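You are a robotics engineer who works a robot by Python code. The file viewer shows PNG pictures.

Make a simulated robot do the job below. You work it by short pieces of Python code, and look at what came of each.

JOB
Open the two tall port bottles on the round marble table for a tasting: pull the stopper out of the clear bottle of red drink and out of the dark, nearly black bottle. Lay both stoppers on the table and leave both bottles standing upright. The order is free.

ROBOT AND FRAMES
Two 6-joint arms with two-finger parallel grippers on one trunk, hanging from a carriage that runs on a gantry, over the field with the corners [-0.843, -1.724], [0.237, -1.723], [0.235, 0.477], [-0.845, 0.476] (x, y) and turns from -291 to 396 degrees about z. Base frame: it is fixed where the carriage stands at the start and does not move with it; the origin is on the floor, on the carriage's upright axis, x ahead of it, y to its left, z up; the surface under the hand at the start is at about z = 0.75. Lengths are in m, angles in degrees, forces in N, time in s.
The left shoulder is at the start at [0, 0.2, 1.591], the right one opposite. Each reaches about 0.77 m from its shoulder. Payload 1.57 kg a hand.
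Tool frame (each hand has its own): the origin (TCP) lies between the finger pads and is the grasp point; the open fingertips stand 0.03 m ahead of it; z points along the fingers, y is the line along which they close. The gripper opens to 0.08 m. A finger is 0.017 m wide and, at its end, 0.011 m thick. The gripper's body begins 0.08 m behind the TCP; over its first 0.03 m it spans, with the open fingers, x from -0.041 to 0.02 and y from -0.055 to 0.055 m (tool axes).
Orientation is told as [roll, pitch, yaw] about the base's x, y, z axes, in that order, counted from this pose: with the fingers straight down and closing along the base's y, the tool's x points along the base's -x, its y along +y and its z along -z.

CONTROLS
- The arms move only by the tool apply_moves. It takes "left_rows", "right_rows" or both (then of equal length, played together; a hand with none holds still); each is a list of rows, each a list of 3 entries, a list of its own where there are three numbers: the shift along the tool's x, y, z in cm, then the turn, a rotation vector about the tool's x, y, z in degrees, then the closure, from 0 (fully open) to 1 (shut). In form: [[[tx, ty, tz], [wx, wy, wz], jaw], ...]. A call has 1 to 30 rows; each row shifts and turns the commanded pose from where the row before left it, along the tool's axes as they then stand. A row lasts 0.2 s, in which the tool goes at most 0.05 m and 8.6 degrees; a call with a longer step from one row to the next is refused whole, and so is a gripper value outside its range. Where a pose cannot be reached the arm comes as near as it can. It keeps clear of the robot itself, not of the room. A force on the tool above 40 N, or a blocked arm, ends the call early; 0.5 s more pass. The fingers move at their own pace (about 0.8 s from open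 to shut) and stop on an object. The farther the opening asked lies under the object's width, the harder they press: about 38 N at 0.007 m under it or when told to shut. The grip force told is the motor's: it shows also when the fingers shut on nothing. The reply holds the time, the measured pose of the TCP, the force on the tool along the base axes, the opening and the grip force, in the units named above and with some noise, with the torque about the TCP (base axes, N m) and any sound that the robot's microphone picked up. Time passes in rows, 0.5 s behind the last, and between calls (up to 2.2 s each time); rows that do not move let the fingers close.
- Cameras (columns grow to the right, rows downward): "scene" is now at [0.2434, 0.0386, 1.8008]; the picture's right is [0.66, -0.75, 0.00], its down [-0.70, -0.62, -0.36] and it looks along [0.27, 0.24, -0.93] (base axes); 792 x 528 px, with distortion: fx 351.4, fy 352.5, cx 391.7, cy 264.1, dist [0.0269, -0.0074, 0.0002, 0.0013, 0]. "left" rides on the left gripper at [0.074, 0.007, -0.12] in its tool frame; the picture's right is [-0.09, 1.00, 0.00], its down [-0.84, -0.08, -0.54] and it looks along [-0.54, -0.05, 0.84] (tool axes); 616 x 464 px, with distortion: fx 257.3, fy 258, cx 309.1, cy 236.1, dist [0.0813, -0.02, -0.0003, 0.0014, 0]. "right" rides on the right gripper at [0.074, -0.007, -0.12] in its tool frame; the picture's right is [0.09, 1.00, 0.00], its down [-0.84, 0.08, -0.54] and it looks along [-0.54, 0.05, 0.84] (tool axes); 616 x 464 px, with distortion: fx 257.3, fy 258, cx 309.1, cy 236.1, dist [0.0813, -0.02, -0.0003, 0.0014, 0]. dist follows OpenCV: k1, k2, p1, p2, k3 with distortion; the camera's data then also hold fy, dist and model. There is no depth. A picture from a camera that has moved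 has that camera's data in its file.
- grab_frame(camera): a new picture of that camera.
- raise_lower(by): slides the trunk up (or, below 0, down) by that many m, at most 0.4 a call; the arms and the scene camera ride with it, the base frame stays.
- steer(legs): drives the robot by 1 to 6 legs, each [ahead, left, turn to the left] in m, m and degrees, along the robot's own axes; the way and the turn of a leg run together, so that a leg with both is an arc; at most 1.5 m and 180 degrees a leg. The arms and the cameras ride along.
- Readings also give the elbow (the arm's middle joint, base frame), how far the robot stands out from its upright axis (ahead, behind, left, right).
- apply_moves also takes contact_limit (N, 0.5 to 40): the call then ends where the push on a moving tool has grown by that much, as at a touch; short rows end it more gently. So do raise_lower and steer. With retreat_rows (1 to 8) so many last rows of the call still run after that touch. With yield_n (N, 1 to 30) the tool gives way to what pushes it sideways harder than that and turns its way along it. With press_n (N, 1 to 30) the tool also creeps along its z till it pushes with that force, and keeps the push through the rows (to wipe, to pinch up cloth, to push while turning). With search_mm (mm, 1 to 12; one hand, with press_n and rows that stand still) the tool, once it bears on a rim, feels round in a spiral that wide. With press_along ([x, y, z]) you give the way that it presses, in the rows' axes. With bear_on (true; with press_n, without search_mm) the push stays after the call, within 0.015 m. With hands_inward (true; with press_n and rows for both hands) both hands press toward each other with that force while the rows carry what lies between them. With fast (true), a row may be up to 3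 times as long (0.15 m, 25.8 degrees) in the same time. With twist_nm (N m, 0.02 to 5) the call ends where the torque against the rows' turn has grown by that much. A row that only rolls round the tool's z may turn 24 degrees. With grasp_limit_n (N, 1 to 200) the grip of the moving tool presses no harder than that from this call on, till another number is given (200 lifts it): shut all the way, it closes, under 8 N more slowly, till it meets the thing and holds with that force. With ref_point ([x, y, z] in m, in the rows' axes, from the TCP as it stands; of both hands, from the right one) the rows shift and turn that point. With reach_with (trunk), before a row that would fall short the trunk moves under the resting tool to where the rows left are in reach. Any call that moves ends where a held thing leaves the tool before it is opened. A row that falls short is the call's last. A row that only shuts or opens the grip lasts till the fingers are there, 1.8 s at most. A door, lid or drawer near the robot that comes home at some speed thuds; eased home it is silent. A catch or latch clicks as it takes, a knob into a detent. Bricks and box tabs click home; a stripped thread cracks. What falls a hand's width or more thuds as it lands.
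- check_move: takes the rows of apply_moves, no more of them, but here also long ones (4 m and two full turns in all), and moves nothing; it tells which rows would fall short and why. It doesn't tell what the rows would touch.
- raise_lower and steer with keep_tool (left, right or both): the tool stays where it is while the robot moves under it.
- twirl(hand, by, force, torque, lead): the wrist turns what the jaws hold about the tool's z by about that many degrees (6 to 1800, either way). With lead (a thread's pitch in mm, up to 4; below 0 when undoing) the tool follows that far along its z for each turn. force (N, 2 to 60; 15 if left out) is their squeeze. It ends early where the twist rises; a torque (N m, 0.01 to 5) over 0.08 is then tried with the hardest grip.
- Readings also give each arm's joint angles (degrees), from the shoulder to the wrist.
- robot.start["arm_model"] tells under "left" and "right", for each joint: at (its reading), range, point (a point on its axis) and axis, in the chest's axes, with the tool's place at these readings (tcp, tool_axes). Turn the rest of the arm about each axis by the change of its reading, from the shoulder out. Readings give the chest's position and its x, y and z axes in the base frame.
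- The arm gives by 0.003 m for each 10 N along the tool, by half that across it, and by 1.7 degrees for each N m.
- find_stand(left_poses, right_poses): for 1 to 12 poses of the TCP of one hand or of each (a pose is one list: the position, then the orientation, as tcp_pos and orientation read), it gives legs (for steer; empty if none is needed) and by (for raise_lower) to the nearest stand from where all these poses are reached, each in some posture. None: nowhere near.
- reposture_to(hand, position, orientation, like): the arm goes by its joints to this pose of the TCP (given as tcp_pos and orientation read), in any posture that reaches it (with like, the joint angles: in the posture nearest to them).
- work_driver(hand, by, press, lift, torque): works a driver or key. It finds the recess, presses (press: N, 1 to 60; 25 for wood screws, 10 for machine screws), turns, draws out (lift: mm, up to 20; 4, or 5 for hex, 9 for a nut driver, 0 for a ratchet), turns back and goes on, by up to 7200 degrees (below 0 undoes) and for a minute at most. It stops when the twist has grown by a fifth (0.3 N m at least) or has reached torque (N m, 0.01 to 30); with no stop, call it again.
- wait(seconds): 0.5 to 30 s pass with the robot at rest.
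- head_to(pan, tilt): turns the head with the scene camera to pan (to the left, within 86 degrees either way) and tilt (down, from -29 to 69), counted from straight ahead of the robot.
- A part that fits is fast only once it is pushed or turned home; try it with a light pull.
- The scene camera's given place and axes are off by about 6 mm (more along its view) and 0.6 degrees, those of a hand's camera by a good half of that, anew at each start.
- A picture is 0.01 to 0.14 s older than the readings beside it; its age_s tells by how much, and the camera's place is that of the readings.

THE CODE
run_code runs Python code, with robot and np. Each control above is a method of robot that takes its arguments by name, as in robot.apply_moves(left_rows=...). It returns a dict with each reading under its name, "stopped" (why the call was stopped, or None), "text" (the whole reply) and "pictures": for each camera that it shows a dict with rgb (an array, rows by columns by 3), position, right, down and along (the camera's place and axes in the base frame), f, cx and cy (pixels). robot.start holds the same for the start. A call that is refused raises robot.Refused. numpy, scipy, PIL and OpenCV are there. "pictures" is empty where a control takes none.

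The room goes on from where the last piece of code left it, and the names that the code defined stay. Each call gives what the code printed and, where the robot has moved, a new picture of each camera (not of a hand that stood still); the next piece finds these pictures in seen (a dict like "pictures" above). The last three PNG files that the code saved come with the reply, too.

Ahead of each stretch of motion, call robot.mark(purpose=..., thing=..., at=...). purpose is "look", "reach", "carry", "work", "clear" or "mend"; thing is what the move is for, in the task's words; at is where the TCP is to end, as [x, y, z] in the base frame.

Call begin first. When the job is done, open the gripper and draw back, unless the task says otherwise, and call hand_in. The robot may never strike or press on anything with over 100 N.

Request:
begin()

```text
The code runs in /workdir/runs/start0.
time_s: 0.0
left_tcp_pos: [0.3209, 0.2002, 1.0002]
left_orientation: [0.0, -28.6, 0.0]
left_force: [0.4, -0.6, -0.1]
left_ft_torque: [-0.04, -0.01, -0.01]
left_opening: 0.0798
left_gripper_force: 0.1
left_joint angles: [0.0, -7.6, 0.0, 83.7, 0.0, -47.5, 0.0]
left_elbow: [-0.0036, 0.1998, 1.2847]
right_tcp_pos: [0.3352, 0.0178, 1.0002]
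right_orientation: [0.0, 0.0, 0.2]
right_force: [0.7, -0.9, -0.1]
right_ft_torque: [0.0, -0.02, 0.02]
right_opening: 0.0803
right_gripper_force: 0.1
right_joint angles: [-33.1, 41.8, 0.0, 13.2, 0.0, -55.0, 33.1]
right_elbow: [0.1888, -0.0756, 1.3858]
trunk travel left (down, up): [-0.59, 0.046]
robot x, y, heading: [0.0035, -0.0005, -0.0]
stands out: [0.386, 0.094, 0.263, 0.287]
chest position: [0.0014, -0.0, 1.5902]
chest axes: [[1.0, 0.0, 0.0], [0.0, 1.0, 0.0], [0.0, 0.0, 1.0]]
head pan, tilt: [41.7, 68.7]
at 0 s; pictures: scene, right, left
```

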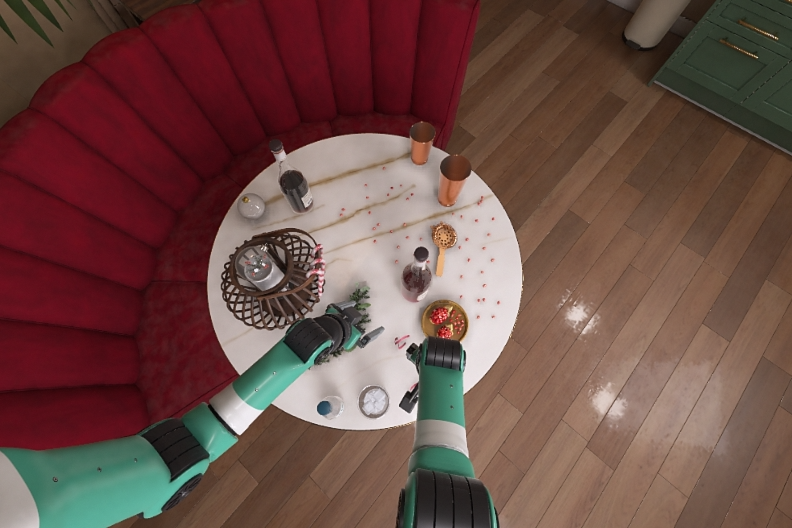

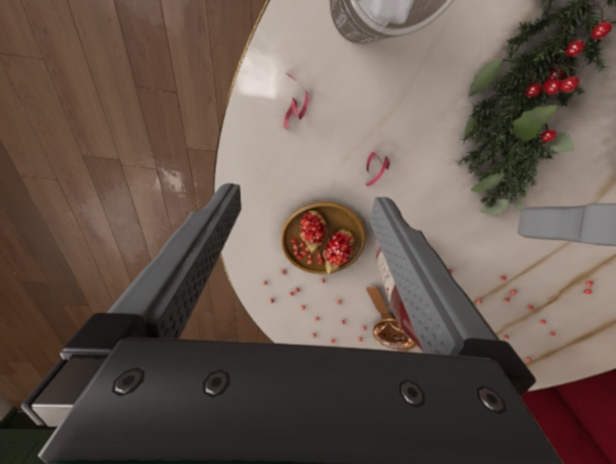

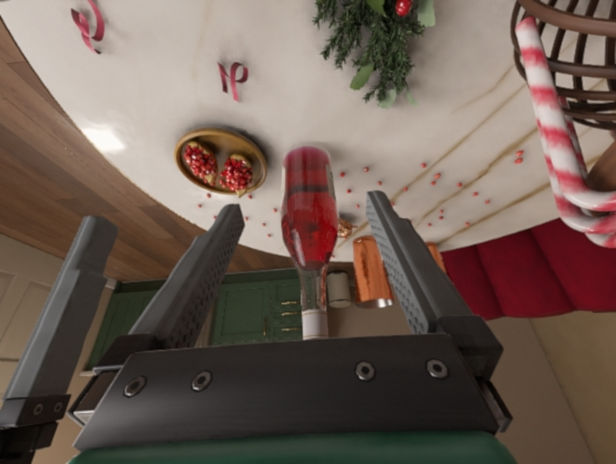

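```python
from PIL import Image
import cv2, json
S=robot.start
print(S.keys())
for k,p in S['pictures'].items():
    print(k,{a:b for a,b in p.items() if a!='rgb'})
print(S['arm_model'])
print(S['text'])
im=Image.fromarray(S['pictures']['scene']['rgb'])
im.crop((190,100,540,440)).resize((1400,1360),Image.LANCZOS).save('a.png')
Image.fromarray(S['pictures']['left']['rgb']).resize((1232,928),Image.LANCZOS).save('b.png')
```

```text
dict_keys(['stopped', 'text', 'time_s', 'left_tcp_pos', 'left_orientation', 'left_force', 'left_ft_torque', 'left_opening', 'left_gripper_force', 'left_joint angles', 'left_elbow', 'right_tcp_pos', 'right_orientation', 'right_force', 'right_ft_torque', 'right_opening', 'right_gripper_force', 'right_joint angles', 'right_elbow', 'trunk travel left (down, up)', 'robot x, y, heading', 'stands out', 'chest position', 'chest axes', 'head pan, tilt', 'pictures', 'arm_model'])
scene {'position': array([0.2434, 0.0386, 1.8008]), 'right': array([ 0.6649, -0.7469,  0.    ]), 'down': array([-0.6959, -0.6195, -0.3632]), 'along': array([ 0.2713,  0.2415, -0.9317]), 'f': 351.4, 'cx': 391.7, 'cy': 264.1, 'fy': 352.5, 'dist': array([ 0.0269, -0.0074,  0.0002,  0.0013,  0.    ]), 'model': 'radial', 'age_s': 0.048}
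right {'position': array([0.26  , 0.0122, 1.1207]), 'right': array([-9.100e-02,  9.958e-01, -4.000e-04]), 'down': array([0.836 , 0.0766, 0.5433]), 'along': array([ 0.5411,  0.0491, -0.8395]), 'f': 257.3, 'cx': 309.1, 'cy': 236.1, 'fy': 258.0, 'dist': array([ 0.0813, -0.02  , -0.0003,  0.0014,  0.    ]), 'model': 'radial', 'age_s': 0.033}
left {'position': array([0.1984, 0.2071, 1.0712]), 'right': array([0.082 , 0.9956, 0.0453]), 'down': array([ 0.4743, -0.0789,  0.8768]), 'along': array([ 0.8765, -0.0504, -0.4787]), 'f': 257.3, 'cx': 309.1, 'cy': 236.1, 'fy': 258.0, 'dist': array([ 0.0813, -0.02  , -0.0003,  0.0014,  0.    ]), 'model': 'radial', 'age_s': 0.031}
{'left': {'at': [0.0, -7.65, 0.0, 83.75, 0.0, -47.45, -0.01], 'range': [[-107.0, 107.0], [-66.0, 124.0], [0.0, 0.0], [2.0, 147.0], [-164.0, 164.0], [-55.0, 115.0], [-172.0, 172.0]], 'point': [[0.0, 0.1996, 0.0952], [0.0, 0.1996, 0.0], [-0.0121, 0.1996, -0.09], [-0.0072, 0.1996, -0.3046], [0.0578, 0.1996, -0.3551], [0.213, 0.1996, -0.3935], [0.2466, 0.1996, -0.455]], 'axis': [[0.0, 0.0, 1.0], [0.0001, -1.0, 0.0], [0.0, 0.0, 0.0], [0.0001, -1.0, 0.0], [-0.9707, 0.0, 0.2402], [0.0001, -1.0, 0.0], [-0.4794, 0.0, 0.8776]], 'slides': [False, False, False, False, False, False, False], 'tcp': [0.3209, 0.1996, -0.591], 'tool_axes': [[-0.8776, 0.0, -0.4794], [0.0, 1.0, 0.0], [0.4794, 0.0, -0.8776]]}, 'right': {'at': [-33.08, 41.79, 0.0, 13.22, 0.0, -55.0, 33.08], 'range': [[-107.0, 107.0], [-66.0, 124.0], [0.0, 0.0], [2.0, 147.0], [-164.0, 164.0], [-55.0, 115.0], [-172.0, 172.0]], 'point': [[0.0, -0.1996, 0.0952], [0.0, -0.1996, 0.0], [0.0507, -0.1665, -0.0677], [0.19, -0.0758, -0.2035], [0.2256, -0.0526, -0.2741], [0.3354, 0.0188, -0.3657], [0.3354, 0.0188, -0.4357]], 'axis': [[0.0, 0.0, -1.0], [0.5457, -0.838, 0.0], [0.0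, 0.0, 0.0], [0.5457, -0.838, 0.0], [0.6865, 0.4471, -0.5734], [0.5458, -0.8379, 0.0001], [0.0002, 0.0, -1.0]], 'slides': [False, False, False, False, False, False, False], 'tcp': [0.3354, 0.0188, -0.5907], 'tool_axes': [[-1.0, 0.0, -0.0002], [0.0, 1.0, 0.0], [0.0002, 0.0, -1.0]]}}
time_s: 0.0
left_tcp_pos: [0.3209, 0.2002, 1.0002]
left_orientation: [0.0, -28.6, 0.0]
left_force: [0.4, -0.6, -0.1]
left_ft_torque: [-0.04, -0.01, -0.01]
left_opening: 0.0798
left_gripper_force: 0.1
left_joint angles: [0.0, -7.6, 0.0, 83.7, 0.0, -47.5, 0.0]
left_elbow: [-0.0036, 0.1998, 1.2847]
right_tcp_pos: [0.3352, 0.0178, 1.0002]
right_orientation: [0.0, 0.0, 0.2]
right_force: [0.7, -0.9, -0.1]
right_ft_torque: [0.0, -0.02, 0.02]
right_opening: 0.0803
right_gripper_force: 0.1
right_joint angles: [-33.1, 41.8, 0.0, 13.2, 0.0, -55.0, 33.1]
right_elbow: [0.1888, -0.0756, 1.3858]
trunk travel left (down, up): [-0.59, 0.046]
robot x, y, heading: [0.0035, -0.0005, -0.0]
stands out: [0.386, 0.094, 0.263, 0.287]
chest position: [0.0014, -0.0, 1.5902]
chest axes: [[1.0, 0.0, 0.0], [0.0, 1.0, 0.0], [0.0, 0.0, 1.0]]
head pan, tilt: [41.7, 68.7]
at 0 s; pictures: a.png, b.png
```

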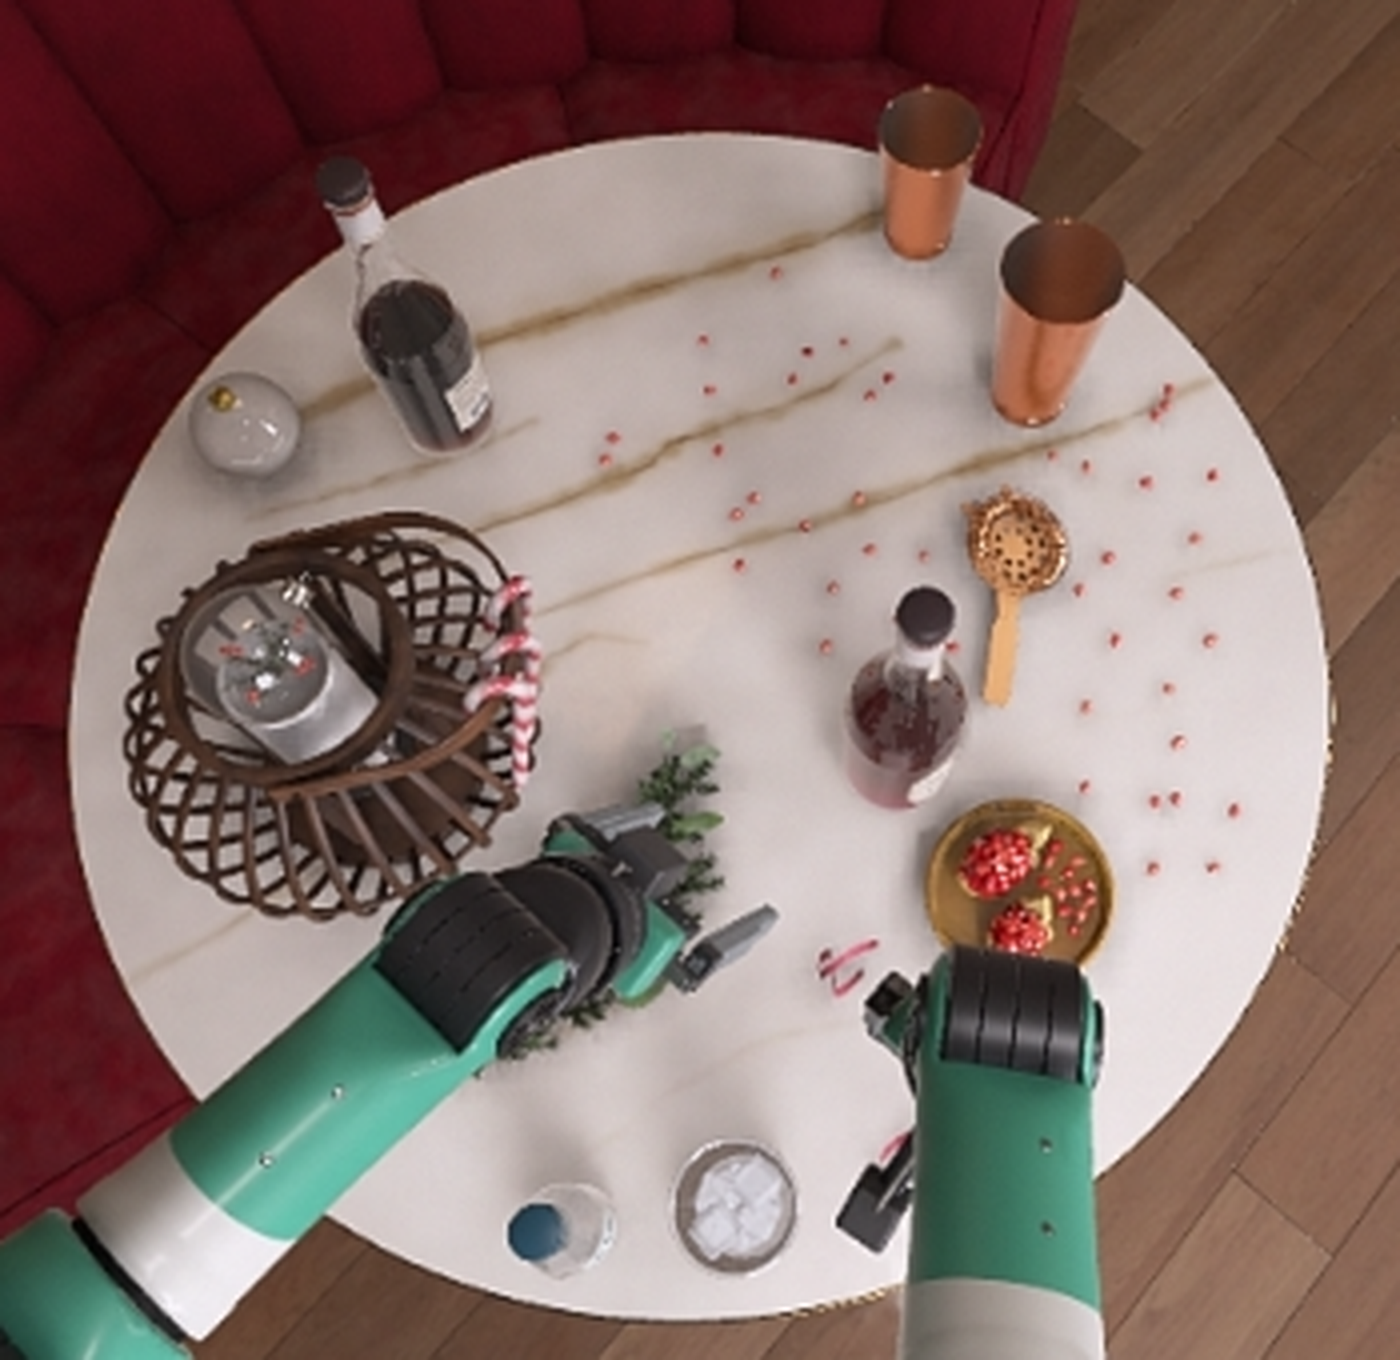

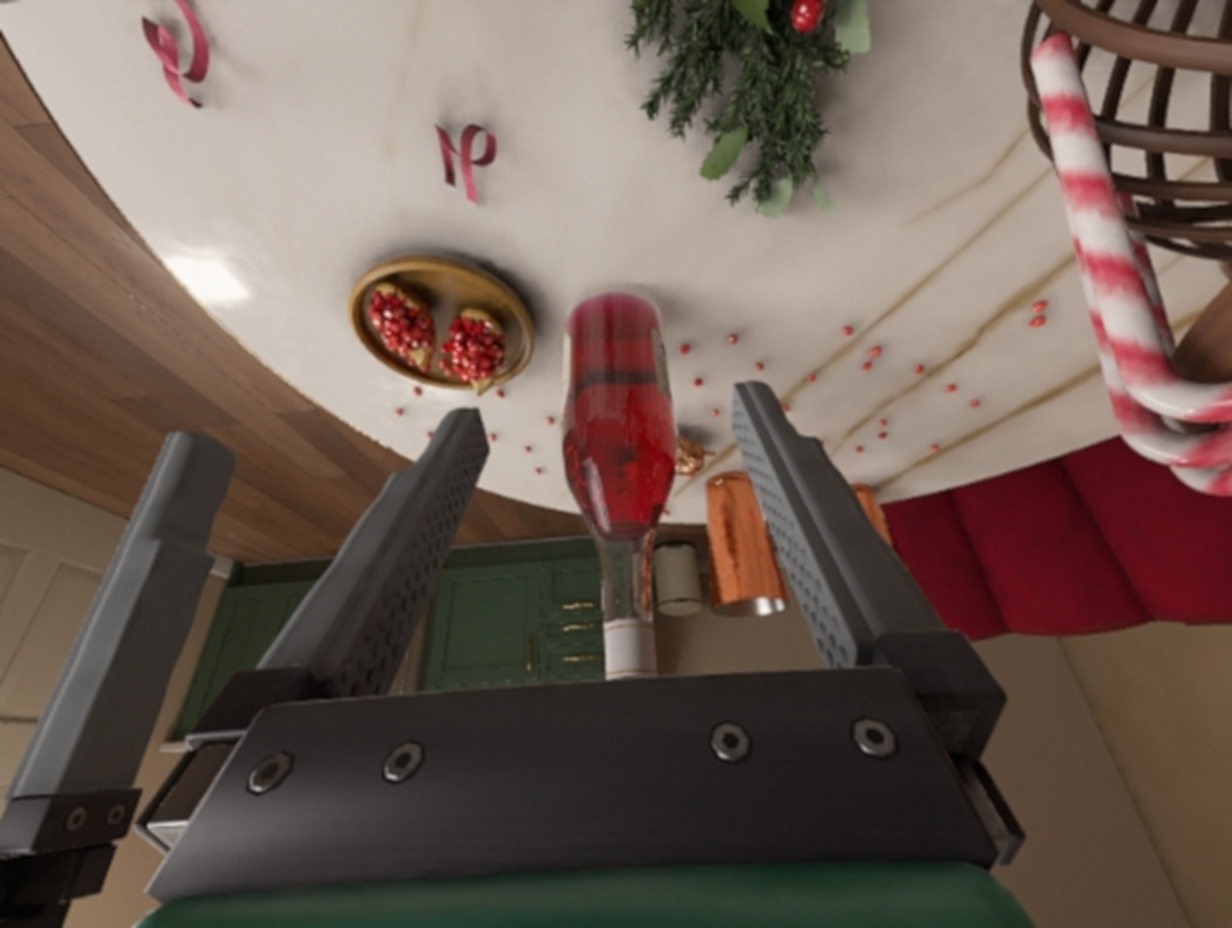

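```python
from scipy.spatial.transform import Rotation as Rot
P0=S['pictures']
def ray(p,u,v):
    K=np.array([[p['f'],0,p['cx']],[0,p['fy'],p['cy']],[0,0,1]])
    x,y=cv2.undistortPoints(np.array([[[u,v]]],float),K,np.array(p['dist']))[0,0]
    d=x*np.array(p['right'])+y*np.array(p['down'])+np.array(p['along'])
    return np.array(p['position']),d/np.linalg.norm(d)
def onz(p,u,v,z):
    o,d=ray(p,u,v); return o+d*(z-o[2])/d[2]
def proj(p,X):
    X=np.atleast_2d(np.array(X,float))-p['position']
    c=np.stack([X@p['right'],X@p['down'],X@p['along']],1)
    K=np.array([[p['f'],0,p['cx']],[0,p['fy'],p['cy']],[0,0,1]])
    return cv2.projectPoints(c,np.zeros(3),np.zeros(3),K,np.array(p['dist']))[0][:,0]
def tri(*obs):
    A=np.zeros((3,3));b=np.zeros(3);R=[]
    for p,u,v in obs:
        o,d=ray(p,u,v);M=np.eye(3)-np.outer(d,d);A+=M;b+=M@o;R.append((M,o))
    X=np.linalg.solve(A,b)
    return X,[round(float(np.linalg.norm(M@(X-o))),4) for M,o in R]
np.set_printoptions(precision=4,suppress=True)
sc=P0['scene'];L=P0['left'];Rr=P0['right']
def A(x,y): return (190+x/4-0.375,100+y/4-.375)
def crop(p,box,s,name):
    Image.fromarray(p['rgb']).crop(box).resize(((box[2]-box[0])*s,(box[3]-box[1])*s),Image.BICUBIC).save(name)
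# table height through seeds
print('seed',tri((sc,*A(612,437)),(L,519,160),(Rr,589,292)))
print('seed',tri((sc,*A(605,459)),(L,519.5,153),(Rr,591,284)))
print('seed',tri((sc,*A(739,565)),(L,423.5,165),(Rr,503,277)))
print('red base',onz(sc,*A(898,765),.75),onz(L,308,160,.75))
print('neck',tri((sc,*A(920,650)),(L,315,335)))
for z in [1.0,1.03,1.05,1.08]:
    print(z,onz(sc,*A(926,612),z),onz(sc,*A(342,178),z))
print('dark base',onz(sc,*A(450,415),.75))
for n,xy in dict(ball=(245,425),basket=(340,770),cup1=(915,235),cup2=(1030,395),plate=(1020,890),strainer=(1017,540),handle=(997,700),ice=(735,1205),small=(578,1225),gar=(680,750)).items(): print(n,onz(sc,*A(*xy),.75))
for xy in [(70,720),(700,132),(1330,700),(700,1320)]: print(onz(sc,*A(*xy),.75))
crop(sc,(390,235,450,315),14,'a.png');crop(sc,(255,130,325,220),12,'b.png');crop(L,(260,130,360,350),5,'c.png')
```

```text
seed (array([0.5898, 0.5752, 0.7369]), [0.0033, 0.0055, 0.006])
seed (array([0.5696, 0.5637, 0.7384]), [0.0037, 0.0057, 0.0065])
seed (array([0.5734, 0.4083, 0.7363]), [0.0052, 0.0071, 0.0066])
red base [0.5292 0.1994 0.75  ] [0.5203 0.1933 0.75  ]
neck (array([0.5158, 0.1913, 1.028 ]), [0.0016, 0.0016])
1.0 [0.5477 0.212  1.    ] [0.528  0.7301 1.    ]
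1.03 [0.5363 0.2055 1.03  ] [0.5173 0.7042 1.03  ]
1.05 [0.5287 0.2011 1.05  ] [0.5102 0.6869 1.05  ]
1.08 [0.5173 0.1947 1.08  ] [0.4995 0.661  1.08  ]
dark base [0.5114 0.6892 0.75  ]
ball [0.3883 0.8122 0.75  ]
basket [0.2379 0.5208 0.75  ]
cup1 [0.9198 0.5115 0.75  ]
cup2 [0.858  0.3296 0.75  ]
plate [0.5157 0.0677 0.75  ]
strainer [0.7424 0.2514 0.75  ]
handle [0.6221 0.1756 0.75  ]
ice [0.2117 0.0788 0.75  ]
small [0.1303 0.1513 0.75  ]
gar [0.425  0.3347 0.75  ]
[0.1251 0.7093 0.75  ]
[0.875  0.7367 0.75  ]
[ 0.7966 -0.0202  0.75  ]
[0.1435 0.0479 0.75  ]
at 0 s; pictures: a.png, b.png, c.png
```

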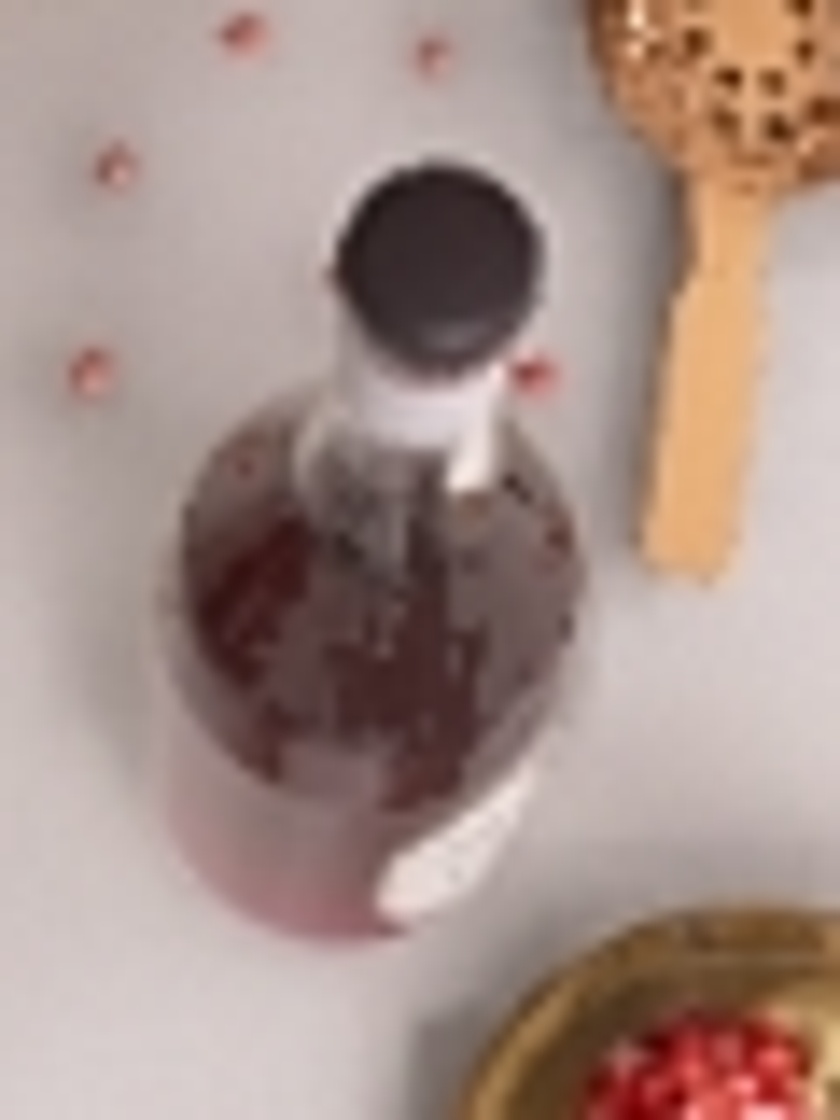

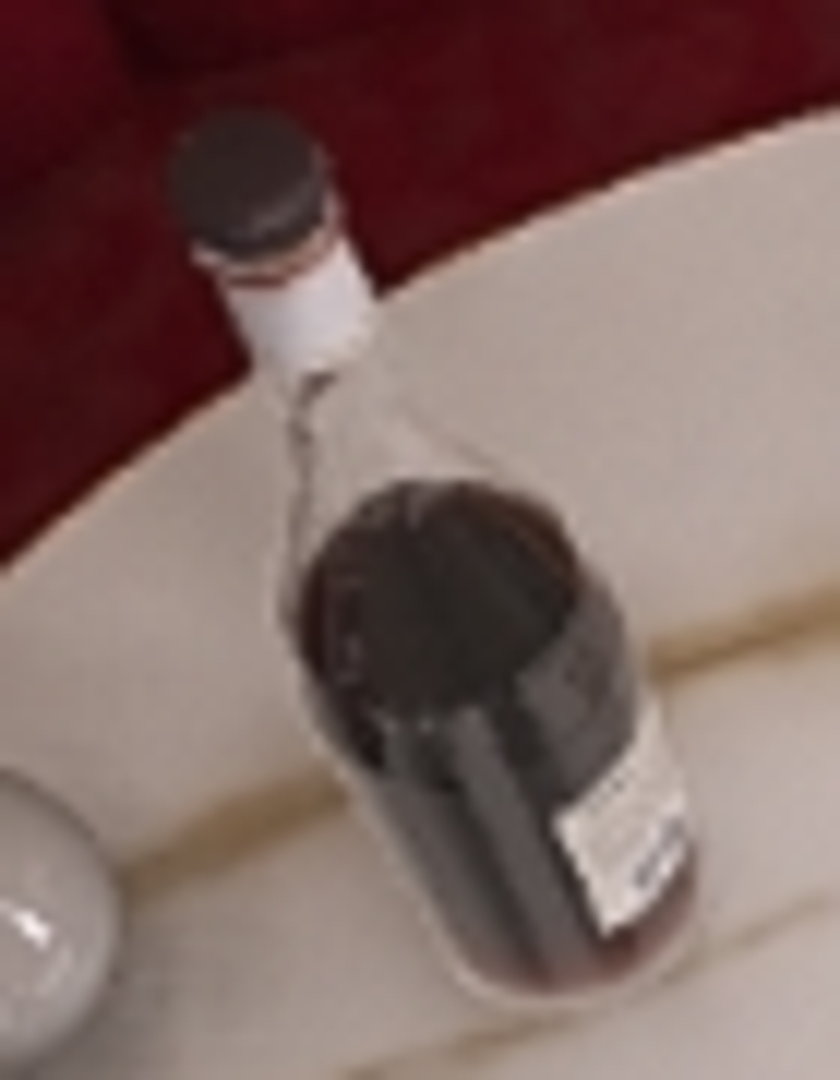

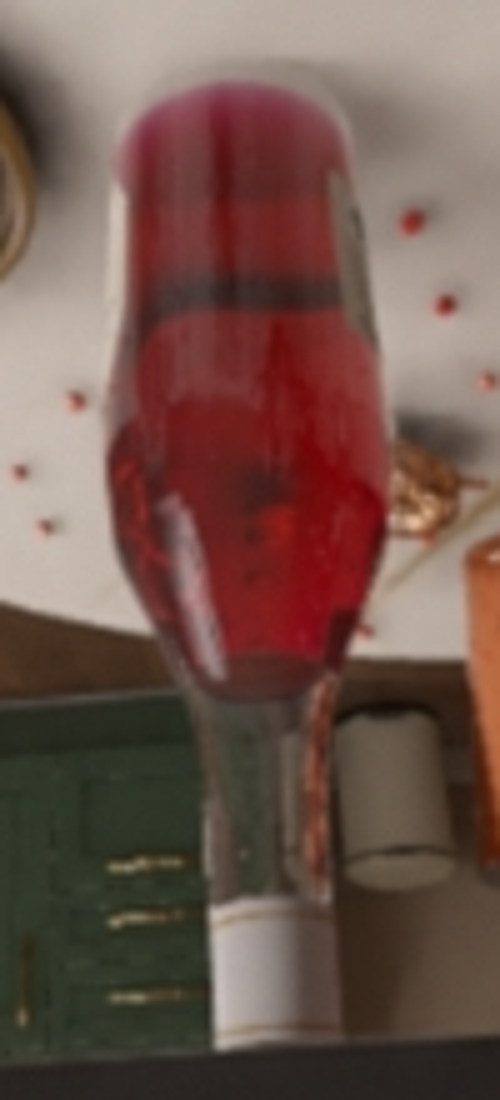

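```python
print('basket base',onz(sc,*A(372,785),.76))
for z in [.85,.9,.95,1.0,1.05,1.1]:
    print(z,'ring',onz(sc,*A(287,668),z),'bulge',onz(sc,*A(332,720),z), 'r ring',np.linalg.norm(onz(sc,*A(165,668),z)-onz(sc,*A(410,668),z))/2,'r bulge',np.linalg.norm(onz(sc,*A(125,720),z)-onz(sc,*A(540,720),z))/2)
print('cane tip',tri((sc,*A(521,780)),(L,526,22)))
print('cane hook',tri((sc,*A(520,688)),(L,585,200)))
# arm model
AM=S['arm_model']
def fk(h,q,full=False):
    m=AM[h];T=np.eye(4);pts=[]
    for i in range(7):
        a=np.array(m['axis'][i]);p=np.array(m['point'][i])
        pts.append(T[:3,:3]@p+T[:3,3])
        if np.linalg.norm(a)<.5: continue
        R=Rot.from_rotvec(a/np.linalg.norm(a)*np.radians(q[i]-m['at'][i])).as_matrix()
        M=np.eye(4);M[:3,:3]=R;M[:3,3]=p-R@p;T=T@M
    pos=T[:3,:3]@np.array(m['tcp'])+T[:3,3];R=T[:3,:3]@np.array(m['tool_axes']).T
    return (pos,R,np.array(pts)) if full else (pos,R)
R0=np.diag([-1.,1,-1])
def ori2R(o): return Rot.from_euler('xyz',o,degrees=True).as_matrix()@R0
def R2ori(R): return Rot.from_matrix(R@R0).as_euler('xyz',degrees=True)
def Rz(a): return Rot.from_euler('z',a,degrees=True).as_matrix()
def azt(az,tilt): return ori2R([0,-(90-tilt),az])
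from scipy.optimize import least_squares
IDX=[0,1,3,4,5,6]
def ik(h,pos,R,stand,q0):
    c=np.array(stand[:3]);Rc=Rz(stand[3]);p=Rc.T@(np.array(pos)-c);Rl=Rc.T@R
    rg=np.array(AM[h]['range'])[IDX]
    def f(x):
        q=np.zeros(7);q[IDX]=x;a,b=fk(h,q)
        return np.r_[(a-p)*1000,Rot.from_matrix(b@Rl.T).as_rotvec()*200]
    r=least_squares(f,np.clip(np.array(q0,float)[IDX],rg[:,0]+.01,rg[:,1]-.01),bounds=(rg[:,0],rg[:,1]),max_nfev=60,xtol=1e-5,ftol=1e-5)
    q=np.zeros(7);q[IDX]=r.x
    return q,np.linalg.norm(r.fun)
print(fk('left',S['left_joint angles']),ori2R(S['left_orientation']))
crop(sc,(210,215,340,340),9,'a.png')
```

```text
basket base [0.2462 0.4889 0.76  ]
0.85 ring [0.264  0.5612 0.85  ] bulge [0.2593 0.5071 0.85  ] r ring 0.08802605683631069 r bulge 0.14716504929597074
0.9 ring [0.2629 0.5337 0.9   ] bulge [0.2584 0.4825 0.9   ] r ring 0.08339700462573484 r bulge 0.13942603744826507
0.95 ring [0.2619 0.5062 0.95  ] bulge [0.2576 0.4578 0.95  ] r ring 0.07876795241515898 r bulge 0.13168702560055942
1.0 ring [0.2608 0.4787 1.    ] bulge [0.2568 0.4332 1.    ] r ring 0.0741389002045831 r bulge 0.12394801375285378
1.05 ring [0.2597 0.4513 1.05  ] bulge [0.2559 0.4086 1.05  ] r ring 0.06950984799400724 r bulge 0.11620900190514812
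1.1 ring [0.2586 0.4238 1.1   ] bulge [0.2551 0.3839 1.1   ] r ring 0.06488079578343137 r bulge 0.10846999005744246
cane tip (array([0.3207, 0.3799, 0.8297]), [0.0024, 0.0024])
cane hook (array([0.3495, 0.3712, 0.9786]), [0.0015, 0.0015])
(array([ 0.321 ,  0.1996, -0.5911]), array([[-0.878 , -0.0002,  0.4786],
       [-0.0002,  1.    , -0.    ],
       [-0.4786, -0.0001, -0.878 ]])) [[-0.878   0.      0.4787]
 [ 0.      1.      0.    ]
 [-0.4787  0.     -0.878 ]]
at 0 s; pictures: a.png
```

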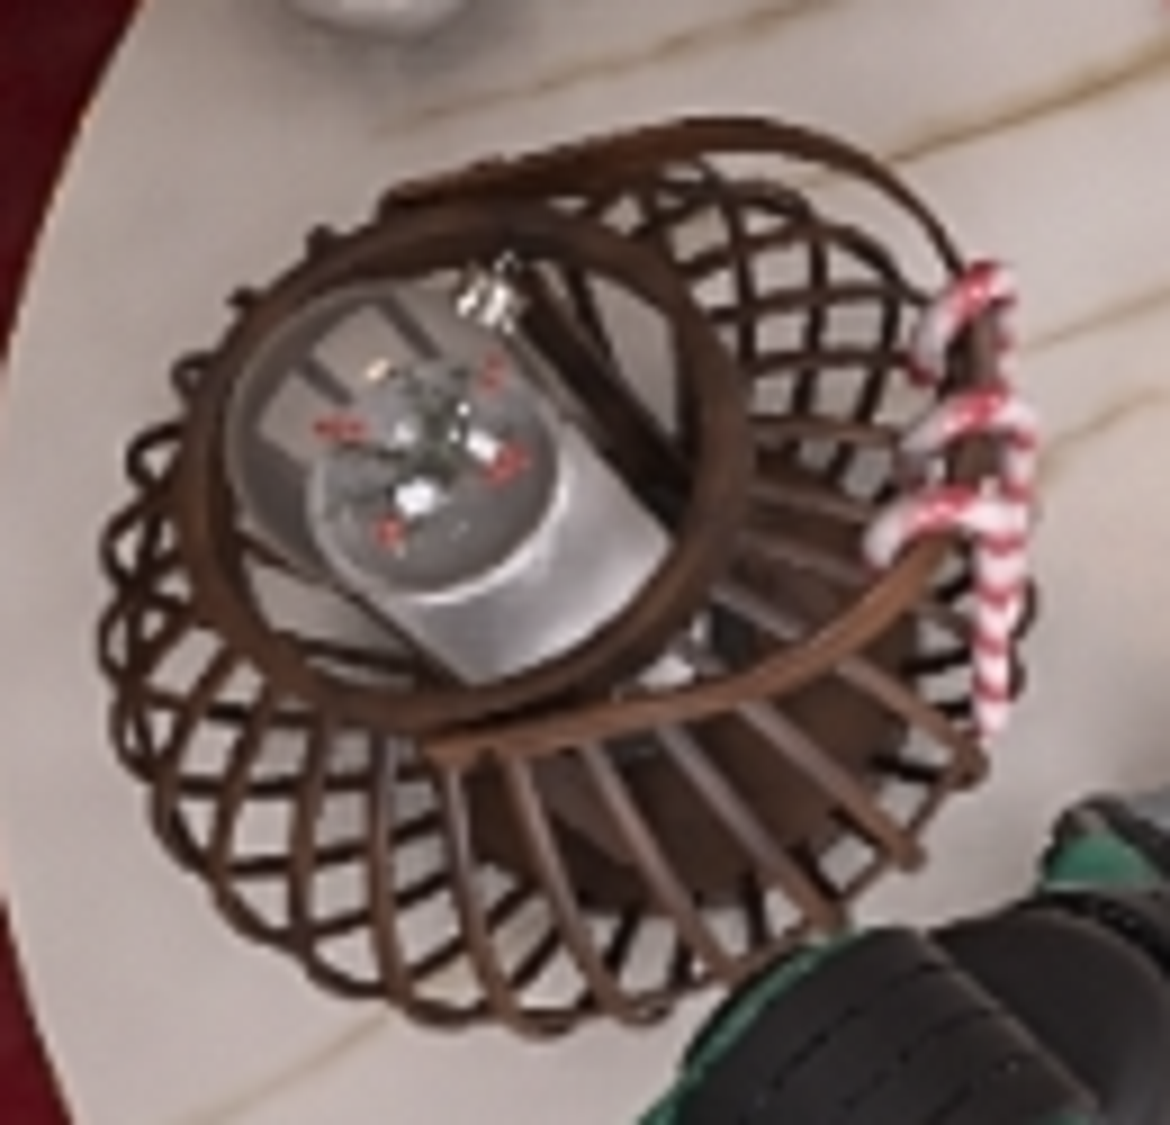

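```python
def margin(h,q):
    rg=np.array(AM[h]['range'])[IDX];x=q[IDX]
    return float(np.min(np.minimum(x-rg[:,0],rg[:,1]-x)))
qn=[0,0,0,70,0,10,0]
def evalst(st,poses):
    out=[]
    for h,p,R in poses:
        q,e=ik(h,p,R,st,qn);out.append((h[0],np.round(q).astype(int).tolist(),round(e,1),round(margin(h,q))))
    return out
def tcp_for(pt,R,d): return np.array(pt)-R[:,2]*d
red=np.array([.519,.193,0]);dark=np.array([.506,.68,0]);Z=np.array([0,0,1.])
for st in [(0.15,0.05,1.45,10),(0.18,0.1,1.45,20),(0.2,0.05,1.45,25),(0.2,0.1,1.42,10),(0.2,0.1,1.45,0),(0.2,0.0,1.45,30)]:
    RL=azt(0,20);RR=azt(70,20)
    poses=[('left',tcp_for(red+1.068*Z,RL,.018),RL),('left',tcp_for(red+1.068*Z,RL,.09),RL),('left',tcp_for(red+1.12*Z,RL,.018),RL),('left',[.38,.19,.787],azt(0,90)),('right',red+.995*Z,RR),('right',tcp_for(red+.995*Z,RR,.09),RR)]
    print(st);[print('   ',o) for o in evalst(st,poses)]
for st in [(0.22,0.35,1.45,55),(0.22,0.4,1.45,60),(0.22,0.45,1.45,45),(0.22,0.4,1.45,40)]:
    RL=azt(45,20);RR=azt(110,20)
    poses=[('left',tcp_for(dark+1.05*Z,RL,.018),RL),('left',tcp_for(dark+1.05*Z,RL,.09),RL),('left',tcp_for(dark+1.11*Z,RL,.018),RL),('left',[.49,.55,.787],azt(20,90)),('right',dark+.98*Z,RR),('right',tcp_for(dark+.98*Z,RR,.09),RR)]
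    print(st);[print('   ',o) for o in evalst(st,poses)]
```

```text
(0.15, 0.05, 1.45, 10)
    ('l', [-27, -17, 0, 115, -30, -33, 32], np.float64(0.0), 22)
    ('l', [-36, -29, 0, 129, -41, -40, 44], np.float64(0.0), 15)
    ('l', [-27, -15, 0, 127, -23, -44, 23], np.float64(0.0), 11)
    ('l', [-22, 12, 0, 44, 0, -55, 12], np.float64(12.1), 0)
    ('r', [-18, 8, 0, 70, -106, 41, 94], np.float64(0.0), 58)
    ('r', [-5, -5, 0, 93, -113, 57, 101], np.float64(0.0), 51)
(0.18, 0.1, 1.45, 20)
    ('l', [-48, -13, 0, 112, -43, -40, 46], np.float64(0.0), 15)
    ('l', [-60, -24, 0, 126, -51, -51, 55], np.float64(0.0), 4)
    ('l', [-48, -12, 0, 123, -35, -50, 35], np.float64(0.0), 5)
    ('l', [-40, 16, 0, 40, 0, -55, 20], np.float64(7.0), 0)
    ('r', [-2, -8, 0, 88, -108, 47, 95], np.float64(0.0), 56)
    ('r', [19, -18, 0, 104, -110, 69, 94], np.float64(0.0), 43)
(0.2, 0.05, 1.45, 25)
    ('l', [-37, -17, 0, 115, -23, -31, 24], np.float64(0.0), 24)
    ('l', [-44, -30, 0, 129, -33, -35, 35], np.float64(0.0), 18)
    ('l', [-37, -16, 0, 127, -17, -43, 17], np.float64(0.0), 12)
    ('l', [-34, 11, 0, 45, 0, -55, 9], np.float64(13.0), 0)
    ('r', [-13, -10, 0, 90, -111, 33, 103], np.float64(0.0), 53)
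    ('r', [6, -23, 0, 108, -111, 52, 99], np.float64(0.0), 39)
(0.2, 0.1, 1.42, 10)
    ('l', [-50, -20, 0, 125, -49, -52, 51], np.float64(0.0), 3)
    ('l', [-60, -33, 0, 136, -56, -55, 60], np.float64(20.1), 0)
    ('l', [-47, -20, 0, 135, -41, -55, 40], np.float64(10.1), 0)
    ('l', [-36, -4, 0, 68, 0, -55, 26], np.float64(41.4), 0)
    ('r', [-13, -7, 0, 94, -115, 49, 105], np.float64(0.0), 49)
    ('r', [6, -16, 0, 110, -113, 69, 102], np.float64(0.0), 37)
(0.2, 0.1, 1.45, 0)
    ('l', [-50, -25, 0, 121, -61, -55, 68], np.float64(0.1), 0)
    ('l', [-58, -38, 0, 131, -63, -55, 73], np.float64(32.5), 0)
    ('l', [-45, -26, 0, 132, -52, -55, 54], np.float64(10.3), 0)
    ('l', [-31, -4, 0, 63, 0, -55, 31], np.float64(21.0), 0)
    ('r', [-21, 1, 0, 78, -107, 48, 94], np.float64(0.0), 57)
    ('r', [-4, -9, 0, 97, -111, 67, 96], np.float64(0.0), 48)
(0.2, 0.0, 1.45, 30)
    ('l', [-24, -15, 0, 114, 12, -29, -12], np.float64(0.0), 26)
    ('l', [-21, -28, 0, 128, 17, -32, -18], np.float64(0.0), 19)
    ('l', [-24, -14, 0, 125, 9, -42, -8], np.float64(0.0), 13)
    ('l', [-26, 14, 0, 41, 0, -55, -4], np.float64(8.9), 0)
    ('r', [-19, -7, 0, 87, -119, 23, 113], np.float64(0.0), 45)
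    ('r', [-7, -22, 0, 107, -118, 36, 110], np.float64(0.0), 40)
(0.22, 0.35, 1.45, 55)
    ('l', [-44, 4, 0, 90, -53, -41, 58], np.float64(0.0), 14)
    ('l', [-54, -6, 0, 107, -54, -53, 58], np.float64(0.0), 2)
    ('l', [-44, 5, 0, 103, -43, -51, 44], np.float64(0.0), 4)
    ('l', [-44, 36, 0, 14, 0, -41, 9], np.float64(65.4), 12)
    ('r', [3, 13, 0, 59, -102, 55, 81], np.float64(0.0), 57)
    ('r', [18, 3, 0, 80, -109, 72, 89], np.float64(0.0), 43)
(0.22, 0.4, 1.45, 60)
    ('l', [-56, 5, 0, 88, -58, -47, 64], np.float64(0.0), 8)
    ('l', [-65, -5, 0, 105, -59, -55, 64], np.float64(9.1), 0)
    ('l', [-56, 6, 0, 102, -49, -55, 50], np.float64(1.3), 0)
    ('l', [-54, 36, 0, 14, 0, -41, 14], np.float64(67.7), 12)
    ('r', [16, 1, 0, 74, -105, 63, 84], np.float64(0.0), 52)
    ('r', [35, -5, 0, 89, -109, 83, 86], np.float64(0.0), 32)
(0.22, 0.45, 1.45, 45)
    ('l', [-57, -2, 0, 95, -65, -55, 75], np.float64(19.6), 0)
    ('l', [-64, -13, 0, 108, -65, -55, 75], np.float64(49.9), 0)
    ('l', [-55, -4, 0, 108, -59, -55, 62], np.float64(33.3), 0)
    ('l', [-51, 35, 0, 14, 0, -42, 26], np.float64(49.2), 12)
    ('r', [7, 5, 0, 70, -106, 68, 81], np.float64(0.0), 47)
    ('r', [24, 0, 0, 84, -110, 87, 84], np.float64(0.0), 28)
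(0.22, 0.4, 1.45, 40)
    ('l', [-47, -4, 0, 98, -62, -55, 70], np.float64(5.2), 0)
    ('l', [-54, -15, 0, 112, -63, -55, 71], np.float64(33.9), 0)
    ('l', [-44, -5, 0, 111, -55, -55, 57], np.float64(20.0), 0)
    ('l', [-40, 34, 0, 14, 0, -42, 20], np.float64(40.9), 12)
    ('r', [-6, 17, 0, 53, -102, 60, 78], np.float64(0.0), 51)
    ('r', [9, 8, 0, 74, -109, 77, 86], np.float64(0.0), 38)
at 0 s; pictures: none, as the robot has not moved
```

```python
L1=np.hypot(.0072,.3046);o1=np.degrees(np.arctan2(-.0072,.3046))+7.65
L2=np.hypot(.2202,.0889);o2=np.degrees(np.arctan2(.2202,.0889))-76.1
def Ry(a): 
    a=np.radians(a);c,s=np.cos(a),np.sin(a);return np.array([[c,0,s],[0,1,0],[-s,0,c]])
def Rz(a):
    a=np.radians(a);c,s=np.cos(a),np.sin(a);return np.array([[c,-s,0],[s,c,0],[0,0,1]])
def azt(az,tilt): return Rz(az)@Ry(-(90-tilt))@R0
def aik(h,pos,R,st,sign=-1):
    sg=1 if h=='left' else -1
    Rc=Rz(st[3]);sh=np.array(st[:3])+Rc@np.array([0,.1996*sg,0])
    Ww=np.array(pos)-.225*R[:,2];W=Rc.T@(Ww-sh);Rl=Rc.T@R
    y=np.degrees(np.arctan2(W[1],W[0]));r=np.hypot(W[0],W[1]);D=np.linalg.norm(W)
    if D>L1+L2-1e-4: return None,None
    b=np.degrees(np.arctan2(r,-W[2]))
    a1=b-np.degrees(np.arccos((L1**2+D*D-L2**2)/(2*L1*D)));a2=b+np.degrees(np.arccos(np.clip((L2**2+D*D-L1**2)/(2*L2*D),-1,1)))
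    j2=a1-o1;f=a2-o2;j4=f-j2
    M=(Rz(y)@Ry(-f)).T@Rl@R0   # = Rz(j5) Ry(-j6) Rz(j7)
    be=np.degrees(np.arccos(np.clip(M[2,2],-1,1)))
    if sign<0: j6=-be;j5=np.degrees(np.arctan2(M[1,2],M[0,2]));j7=np.degrees(np.arctan2(M[2,1],-M[2,0]))
    else: j6=be;j5=np.degrees(np.arctan2(-M[1,2],-M[0,2]));j7=np.degrees(np.arctan2(-M[2,1],M[2,0]))
    el=sh+Rc@Rz(y)@np.array([L1*np.sin(np.radians(a1)),0,-L1*np.cos(np.radians(a1))])
    return np.array([y*sg,j2,0,j4,j5*sg,j6,j7*sg]),(sh,el,Ww)
st0=(.0014,0,1.5902,0)
print(aik('left',S['left_tcp_pos'],ori2R(S['left_orientation']),st0)[0],aik('right',S['right_tcp_pos'],ori2R(S['right_orientation']),st0)[0])
def show(st,poses):
    print(st)
    for h,p,R in poses:
        q,_=aik(h,p,R,st); print('   ',h[0],np.round(p,3),None if q is None else np.round(q).astype(int).tolist())
def sc_(st,poses):
    m=99
    for h,p,R in poses:
        q,_=aik(h,p,R,st)
        if q is None: return -99
        m=min(m,margin(h,q),-q[5]-8,(q[3]-15))
    return m
import itertools
def posesfor(b,top,puller,azP,azH,tP,tH,place,azpl,tpl):
    hold='right' if puller=='left' else 'left'
    RP=azt(azP,tP);RH=azt(azH,tH)
    return [(puller,tcp_for(b+top*Z,RP,.018),RP),(puller,tcp_for(b+top*Z,RP,.08),RP),(puller,tcp_for(b+(top+.05)*Z,RP,.018),RP),(puller,np.array([*place,.785]),azt(azpl,tpl)),(hold,tcp_for(b+(top-.075)*Z,RH,.005),RH),(hold,tcp_for(b+(top-.075)*Z,RH,.08),RH)]
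res=[]
for x,y,hd,z in itertools.product([.1,.14,.18,.22],[0,.05,.1,.15],[0,10,20,30],[1.46,1.48,1.5]):
    for azP,sep in itertools.product([-15,0,15],[70,80]):
        ps=posesfor(red,1.068,'left',azP,azP+sep,15,15,(.39,.2),azP,82)
        res.append((round(sc_((x,y,z,hd),ps),1),(x,y,z,hd),azP,sep))
res.sort(reverse=True);print(*res[:12],sep='\n')
for puller,places in [('left',[(.54,.52),(.52,.46),(.58,.56)]),('right',[(.54,.5),(.6,.52),(.52,.42)])]:
  res=[]
  for x,y,hd,z in itertools.product([.18,.23],[.3,.35,.4,.45],[0,15,30,45,60,75],[1.44,1.46,1.48]):
    for azL,sep,pl,tpl in itertools.product([10,25,40,55],[70],places,[72,82]):
        azP,azH=(azL,azL+sep) if puller=='left' else (azL+sep,azL)
        ps=posesfor(dark,1.05,puller,azP,azH,15,15,pl,0 if puller=='left' else 70,tpl)
        res.append((round(sc_((x,y,z,hd),ps),1),(x,y,z,hd),azL,sep,pl,tpl))
  res.sort(reverse=True);print(puller,*res[:10],sep='\n')
```

```text
[  0.1623  -7.9524   0.      84.3134   0.1049 -47.7611  -0.2131] [-33.0757  37.0089   0.      23.9662  -0.     -60.9751  32.8757]
(np.float64(14.8), (0.18, 0.05, 1.48, 20), -15, 80)
(np.float64(13.5), (0.22, 0.05, 1.5, 20), -15, 80)
(np.float64(12.5), (0.14, 0.05, 1.48, 10), -15, 70)
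(11.4, (0.18, 0.05, 1.48, 10), -15, 80)
(np.float64(11.0), (0.14, 0.05, 1.48, 0), -15, 70)
(np.float64(10.9), (0.22, 0.05, 1.48, 30), -15, 80)
(10.9, (0.22, 0.05, 1.48, 20), -15, 80)
(np.float64(10.3), (0.22, 0.05, 1.5, 10), -15, 80)
(10.3, (0.18, 0.05, 1.46, 30), -15, 80)
(np.float64(10.3), (0.1, 0, 1.46, 10), -15, 80)
(np.float64(10.3), (0.1, 0, 1.46, 10), -15, 70)
(10.2, (0.14, 0.05, 1.48, 10), -15, 80)
left
(np.float64(11.0), (0.23, 0.4, 1.44, 15), 10, 70, (0.54, 0.52), 72)
(np.float64(11.0), (0.23, 0.4, 1.44, 15), 10, 70, (0.52, 0.46), 72)
(-2.1, (0.23, 0.4, 1.44, 15), 25, 70, (0.54, 0.52), 72)
(-2.1, (0.23, 0.4, 1.44, 15), 25, 70, (0.52, 0.46), 72)
(-2.2, (0.23, 0.35, 1.44, 15), 10, 70, (0.54, 0.52), 72)
(-2.2, (0.23, 0.35, 1.44, 15), 10, 70, (0.52, 0.46), 82)
(-2.2, (0.23, 0.35, 1.44, 15), 10, 70, (0.52, 0.46), 72)
(-47.2, (0.23, 0.4, 1.44, 0), 10, 70, (0.58, 0.56), 82)
(-47.2, (0.23, 0.4, 1.44, 0), 10, 70, (0.58, 0.56), 72)
(-47.2, (0.23, 0.4, 1.44, 0), 10, 70, (0.54, 0.52), 82)
right
(17.2, (0.18, 0.35, 1.44, 60), 10, 70, (0.6, 0.52), 72)
(14.5, (0.18, 0.35, 1.46, 45), 10, 70, (0.52, 0.42), 72)
(np.float64(13.6), (0.18, 0.35, 1.48, 45), 10, 70, (0.52, 0.42), 72)
(np.float64(13.0), (0.18, 0.4, 1.46, 60), 10, 70, (0.6, 0.52), 72)
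(np.float64(13.0), (0.18, 0.4, 1.46, 60), 10, 70, (0.54, 0.5), 72)
(12.8, (0.23, 0.35, 1.44, 45), 10, 70, (0.54, 0.5), 72)
(np.float64(12.8), (0.18, 0.35, 1.44, 45), 10, 70, (0.54, 0.5), 72)
(np.float64(11.4), (0.23, 0.35, 1.46, 30), 10, 70, (0.52, 0.42), 72)
(np.float64(11.2), (0.18, 0.35, 1.46, 30), 10, 70, (0.52, 0.42), 72)
(11.2, (0.18, 0.3, 1.44, 45), 10, 70, (0.52, 0.42), 72)
at 0 s; pictures: none, as the robot has not moved
```

```python
def hand_spheres(h,pos,R,st,op=.06):
    s=[]
    for z in np.linspace(.022,-.08,7):
        for y in(-1,1): s.append((0,y*(op/2+.008+(.022-z)*.05),z,.011))
    for y in np.linspace(-.055,.055,5):
        for x in(-.025,.004): s.append((x,y,-.097,.018))
    s+= [(-.008,y,-.135,.04) for y in(-.02,.02)]+[(0,0,-.175,.045),(0,0,-.225,.055),(.074,0,-.128,.032),(.045,0,-.14,.025)]
    s=np.array(s);C=np.array(pos)+s[:,:3]@R.T;r=s[:,3]
    q,g=aik(h,pos,R,st)
    if q is not None:
        sh,el,W=g
        C=np.vstack([C]+[W+(el-W)*t for t in np.linspace(.15,1,6)]+[el+(sh-el)*t for t in (.2,.4,.6)]);r=np.r_[r,[.05]*5,[.06]*4]
    return C,r
def rev(C,c,prof):
    rr=np.hypot(C[:,0]-c[0],C[:,1]-c[1]);pr=np.array(prof);zs=np.linspace(pr[0,0],pr[-1,0],30);rs=np.interp(zs,pr[:,0],pr[:,1])
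    return np.min(np.hypot(np.maximum(rr[:,None]-rs,0),C[:,2:3]-zs),1)
def cap(C,a,b,r):
    a=np.array(a);b=np.array(b);t=np.clip((C-a)@(b-a)/((b-a)@(b-a)),0,1);return np.linalg.norm(C-a-t[:,None]*(b-a),axis=1)-r
TOP={'red':1.075,'dark':1.06}
def obst(C):
    return dict(lantern=rev(C,(.255,.48),[(.75,.085),(.82,.135),(.89,.145),(.95,.125),(1.01,.08)]),
     handle=np.minimum.reduce([cap(C,(.2,.42,1.0),(.31,.365,.985),.012),cap(C,(.31,.55,1.0),(.39,.46,.985),.012),cap(C,(.33,.36,.98),(.39,.43,.98),.025),cap(C,(.35,.37,.98),(.32,.38,.83),.02),cap(C,(.39,.43,.98),(.36,.43,.83),.02)]),
     red=rev(C,red,[(.75,.039),(.92,.039),(.98,.017),(TOP['red'],.017)]),dark=rev(C,dark,[(.75,.04),(.92,.04),(.97,.017),(TOP['dark'],.017)]),
     cup1=rev(C,(.92,.51),[(.75,.035),(.89,.045)]),cup2=rev(C,(.858,.33),[(.75,.035),(.94,.05)]),ball=rev(C,(.39,.79),[(.75,.045),(.85,.045)]),
     gar=cap(C,(.42,.33,.76),(.15,.26,.76),.05),ice=rev(C,(.21,.075),[(.75,.045),(.85,.047)]),small=rev(C,(.13,.15),[(.75,.03),(.9,.03)]),plate=rev(C,(.515,.068),[(.75,.07),(.79,.07)]))
def clear(h,pos,R,st,skip=(),op=.06):
    C,r=hand_spheres(h,pos,R,st,op);d={k:float(np.min(v-r)) for k,v in obst(C).items() if k not in skip}
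    k=min(d,key=d.get);return round(d[k],3),k
def hh(pl,Rl,pr,Rr_,st,ol=.06,orr=.06):
    a,ra=hand_spheres('left',pl,Rl,st,ol);b,rb=hand_spheres('right',pr,Rr_,st,orr)
    return round(float(np.min(np.linalg.norm(a[:,None]-b,axis=2)-ra[:,None]-rb)),3)
def best_for(st,name,b,top,places):
    best=(-99,)
    for puller in('left','right'):
        hold='right' if puller=='left' else 'left'
        sg=1 if puller=='left' else -1
        sh=np.array(st[:3])+Rz(st[3])@np.array([0,.2*sg,0])
        bp=(-99,)
        for pl in places:
            a=np.degrees(np.arctan2(pl[1]-sh[1],pl[0]-sh[0]))
            for tpl in(75,85):
                ps=[(puller,np.array([*pl,.785]),azt(a,tpl))];m=sc_(st,ps)
                if m>bp[0] and clear(*ps[0],st)[0]>.025: bp=(m,pl,round(a),tpl)
        if bp[0]<0: continue
        sP={};sH={}
        for az in range(-50,131,10):
            ps=posesfor(b,top,puller,az,az,15,20,(0,0),0,90)
            m=sc_(st,ps[:3]);sP[az]=m if m>0 and min(clear(*p,st,skip=[name])[0] for p in ps[:2])>.03 else -99
            m=sc_(st,ps[4:]);sH[az]=m if m>0 and min(clear(*p,st,skip=[name])[0] for p in ps[4:])>.03 else -99
        for a in sP:
            for c in sH:
                if (c-a)*sg>=70:
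                    m=min(sP[a],sH[c],bp[0])
                    if m>best[0]: best=(round(float(m),1),puller,a,c,bp[1:])
    return best
import time;t=time.time()
res=[]
for x,y,hd,z in itertools.product([.15,.2,.23],[.25,.3,.35,.4],[0,15,30,45],[1.44,1.48]):
    st=(x,y,z,hd)
    d=best_for(st,'dark',dark,1.05,[(.54,.5),(.52,.42),(.52,.35),(.58,.4)])
    if d[0]<0: continue
    r=best_for(st,'red',red,1.068,[(.39,.2),(.38,.05),(.52,.35),(.35,.15)])
    res.append((min(d[0],r[0]),st,d,r))
res.sort(key=lambda a:-a[0]);print(*res[:8],sep='\n');print(time.time()-t)
res.sort(key=lambda a:-a[2][0]);print(*res[:8],sep='\n')
```

```text
(-99, (0.15, 0.3, 1.44, 30), (3.9, 'right', 80, 0, ((0.52, 0.35), 40, 75)), (-99,))
(-99, (0.15, 0.3, 1.44, 45), (6.9, 'right', 80, 0, ((0.52, 0.42), 49, 75)), (-99,))
(-99, (0.15, 0.35, 1.44, 15), (6.0, 'right', 80, 0, ((0.52, 0.35), 31, 75)), (-99,))
(-99, (0.15, 0.35, 1.44, 30), (8.5, 'right', 80, 0, ((0.52, 0.35), 33, 75)), (-99,))
(-99, (0.15, 0.35, 1.44, 45), (11.7, 'right', 80, 0, ((0.58, 0.4), 34, 75)), (-99,))
(-99, (0.15, 0.4, 1.44, 15), (7.2, 'right', 80, 0, ((0.52, 0.35), 24, 75)), (-99,))
(-99, (0.15, 0.4, 1.44, 30), (8.6, 'right', 80, 0, ((0.58, 0.4), 28, 75)), (-99,))
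(-99, (0.15, 0.4, 1.48, 30), (12.5, 'right', 80, 0, ((0.52, 0.35), 25, 75)), (-99,))
1.7392799854278564
(-99, (0.2, 0.4, 1.48, 45), (16.0, 'right', 80, 0, ((0.58, 0.4), 31, 75)), (-99,))
(-99, (0.2, 0.4, 1.48, 30), (15.2, 'right', 80, 0, ((0.52, 0.35), 29, 75)), (-99,))
(-99, (0.15, 0.4, 1.48, 45), (12.7, 'right', 80, 0, ((0.52, 0.35), 22, 75)), (-99,))
(-99, (0.15, 0.4, 1.48, 30), (12.5, 'right', 80, 0, ((0.52, 0.35), 25, 75)), (-99,))
(-99, (0.2, 0.4, 1.44, 30), (12.5, 'right', 80, 0, ((0.54, 0.5), 49, 75)), (-99,))
(-99, (0.15, 0.35, 1.44, 45), (11.7, 'right', 80, 0, ((0.58, 0.4), 34, 75)), (-99,))
(-99, (0.23, 0.4, 1.48, 45), (9.8, 'right', 80, 0, ((0.54, 0.5), 55, 75)), (-99,))
(-99, (0.15, 0.4, 1.44, 30), (8.6, 'right', 80, 0, ((0.58, 0.4), 28, 75)), (-99,))
at 0 s; pictures: none, as the robot has not moved
```

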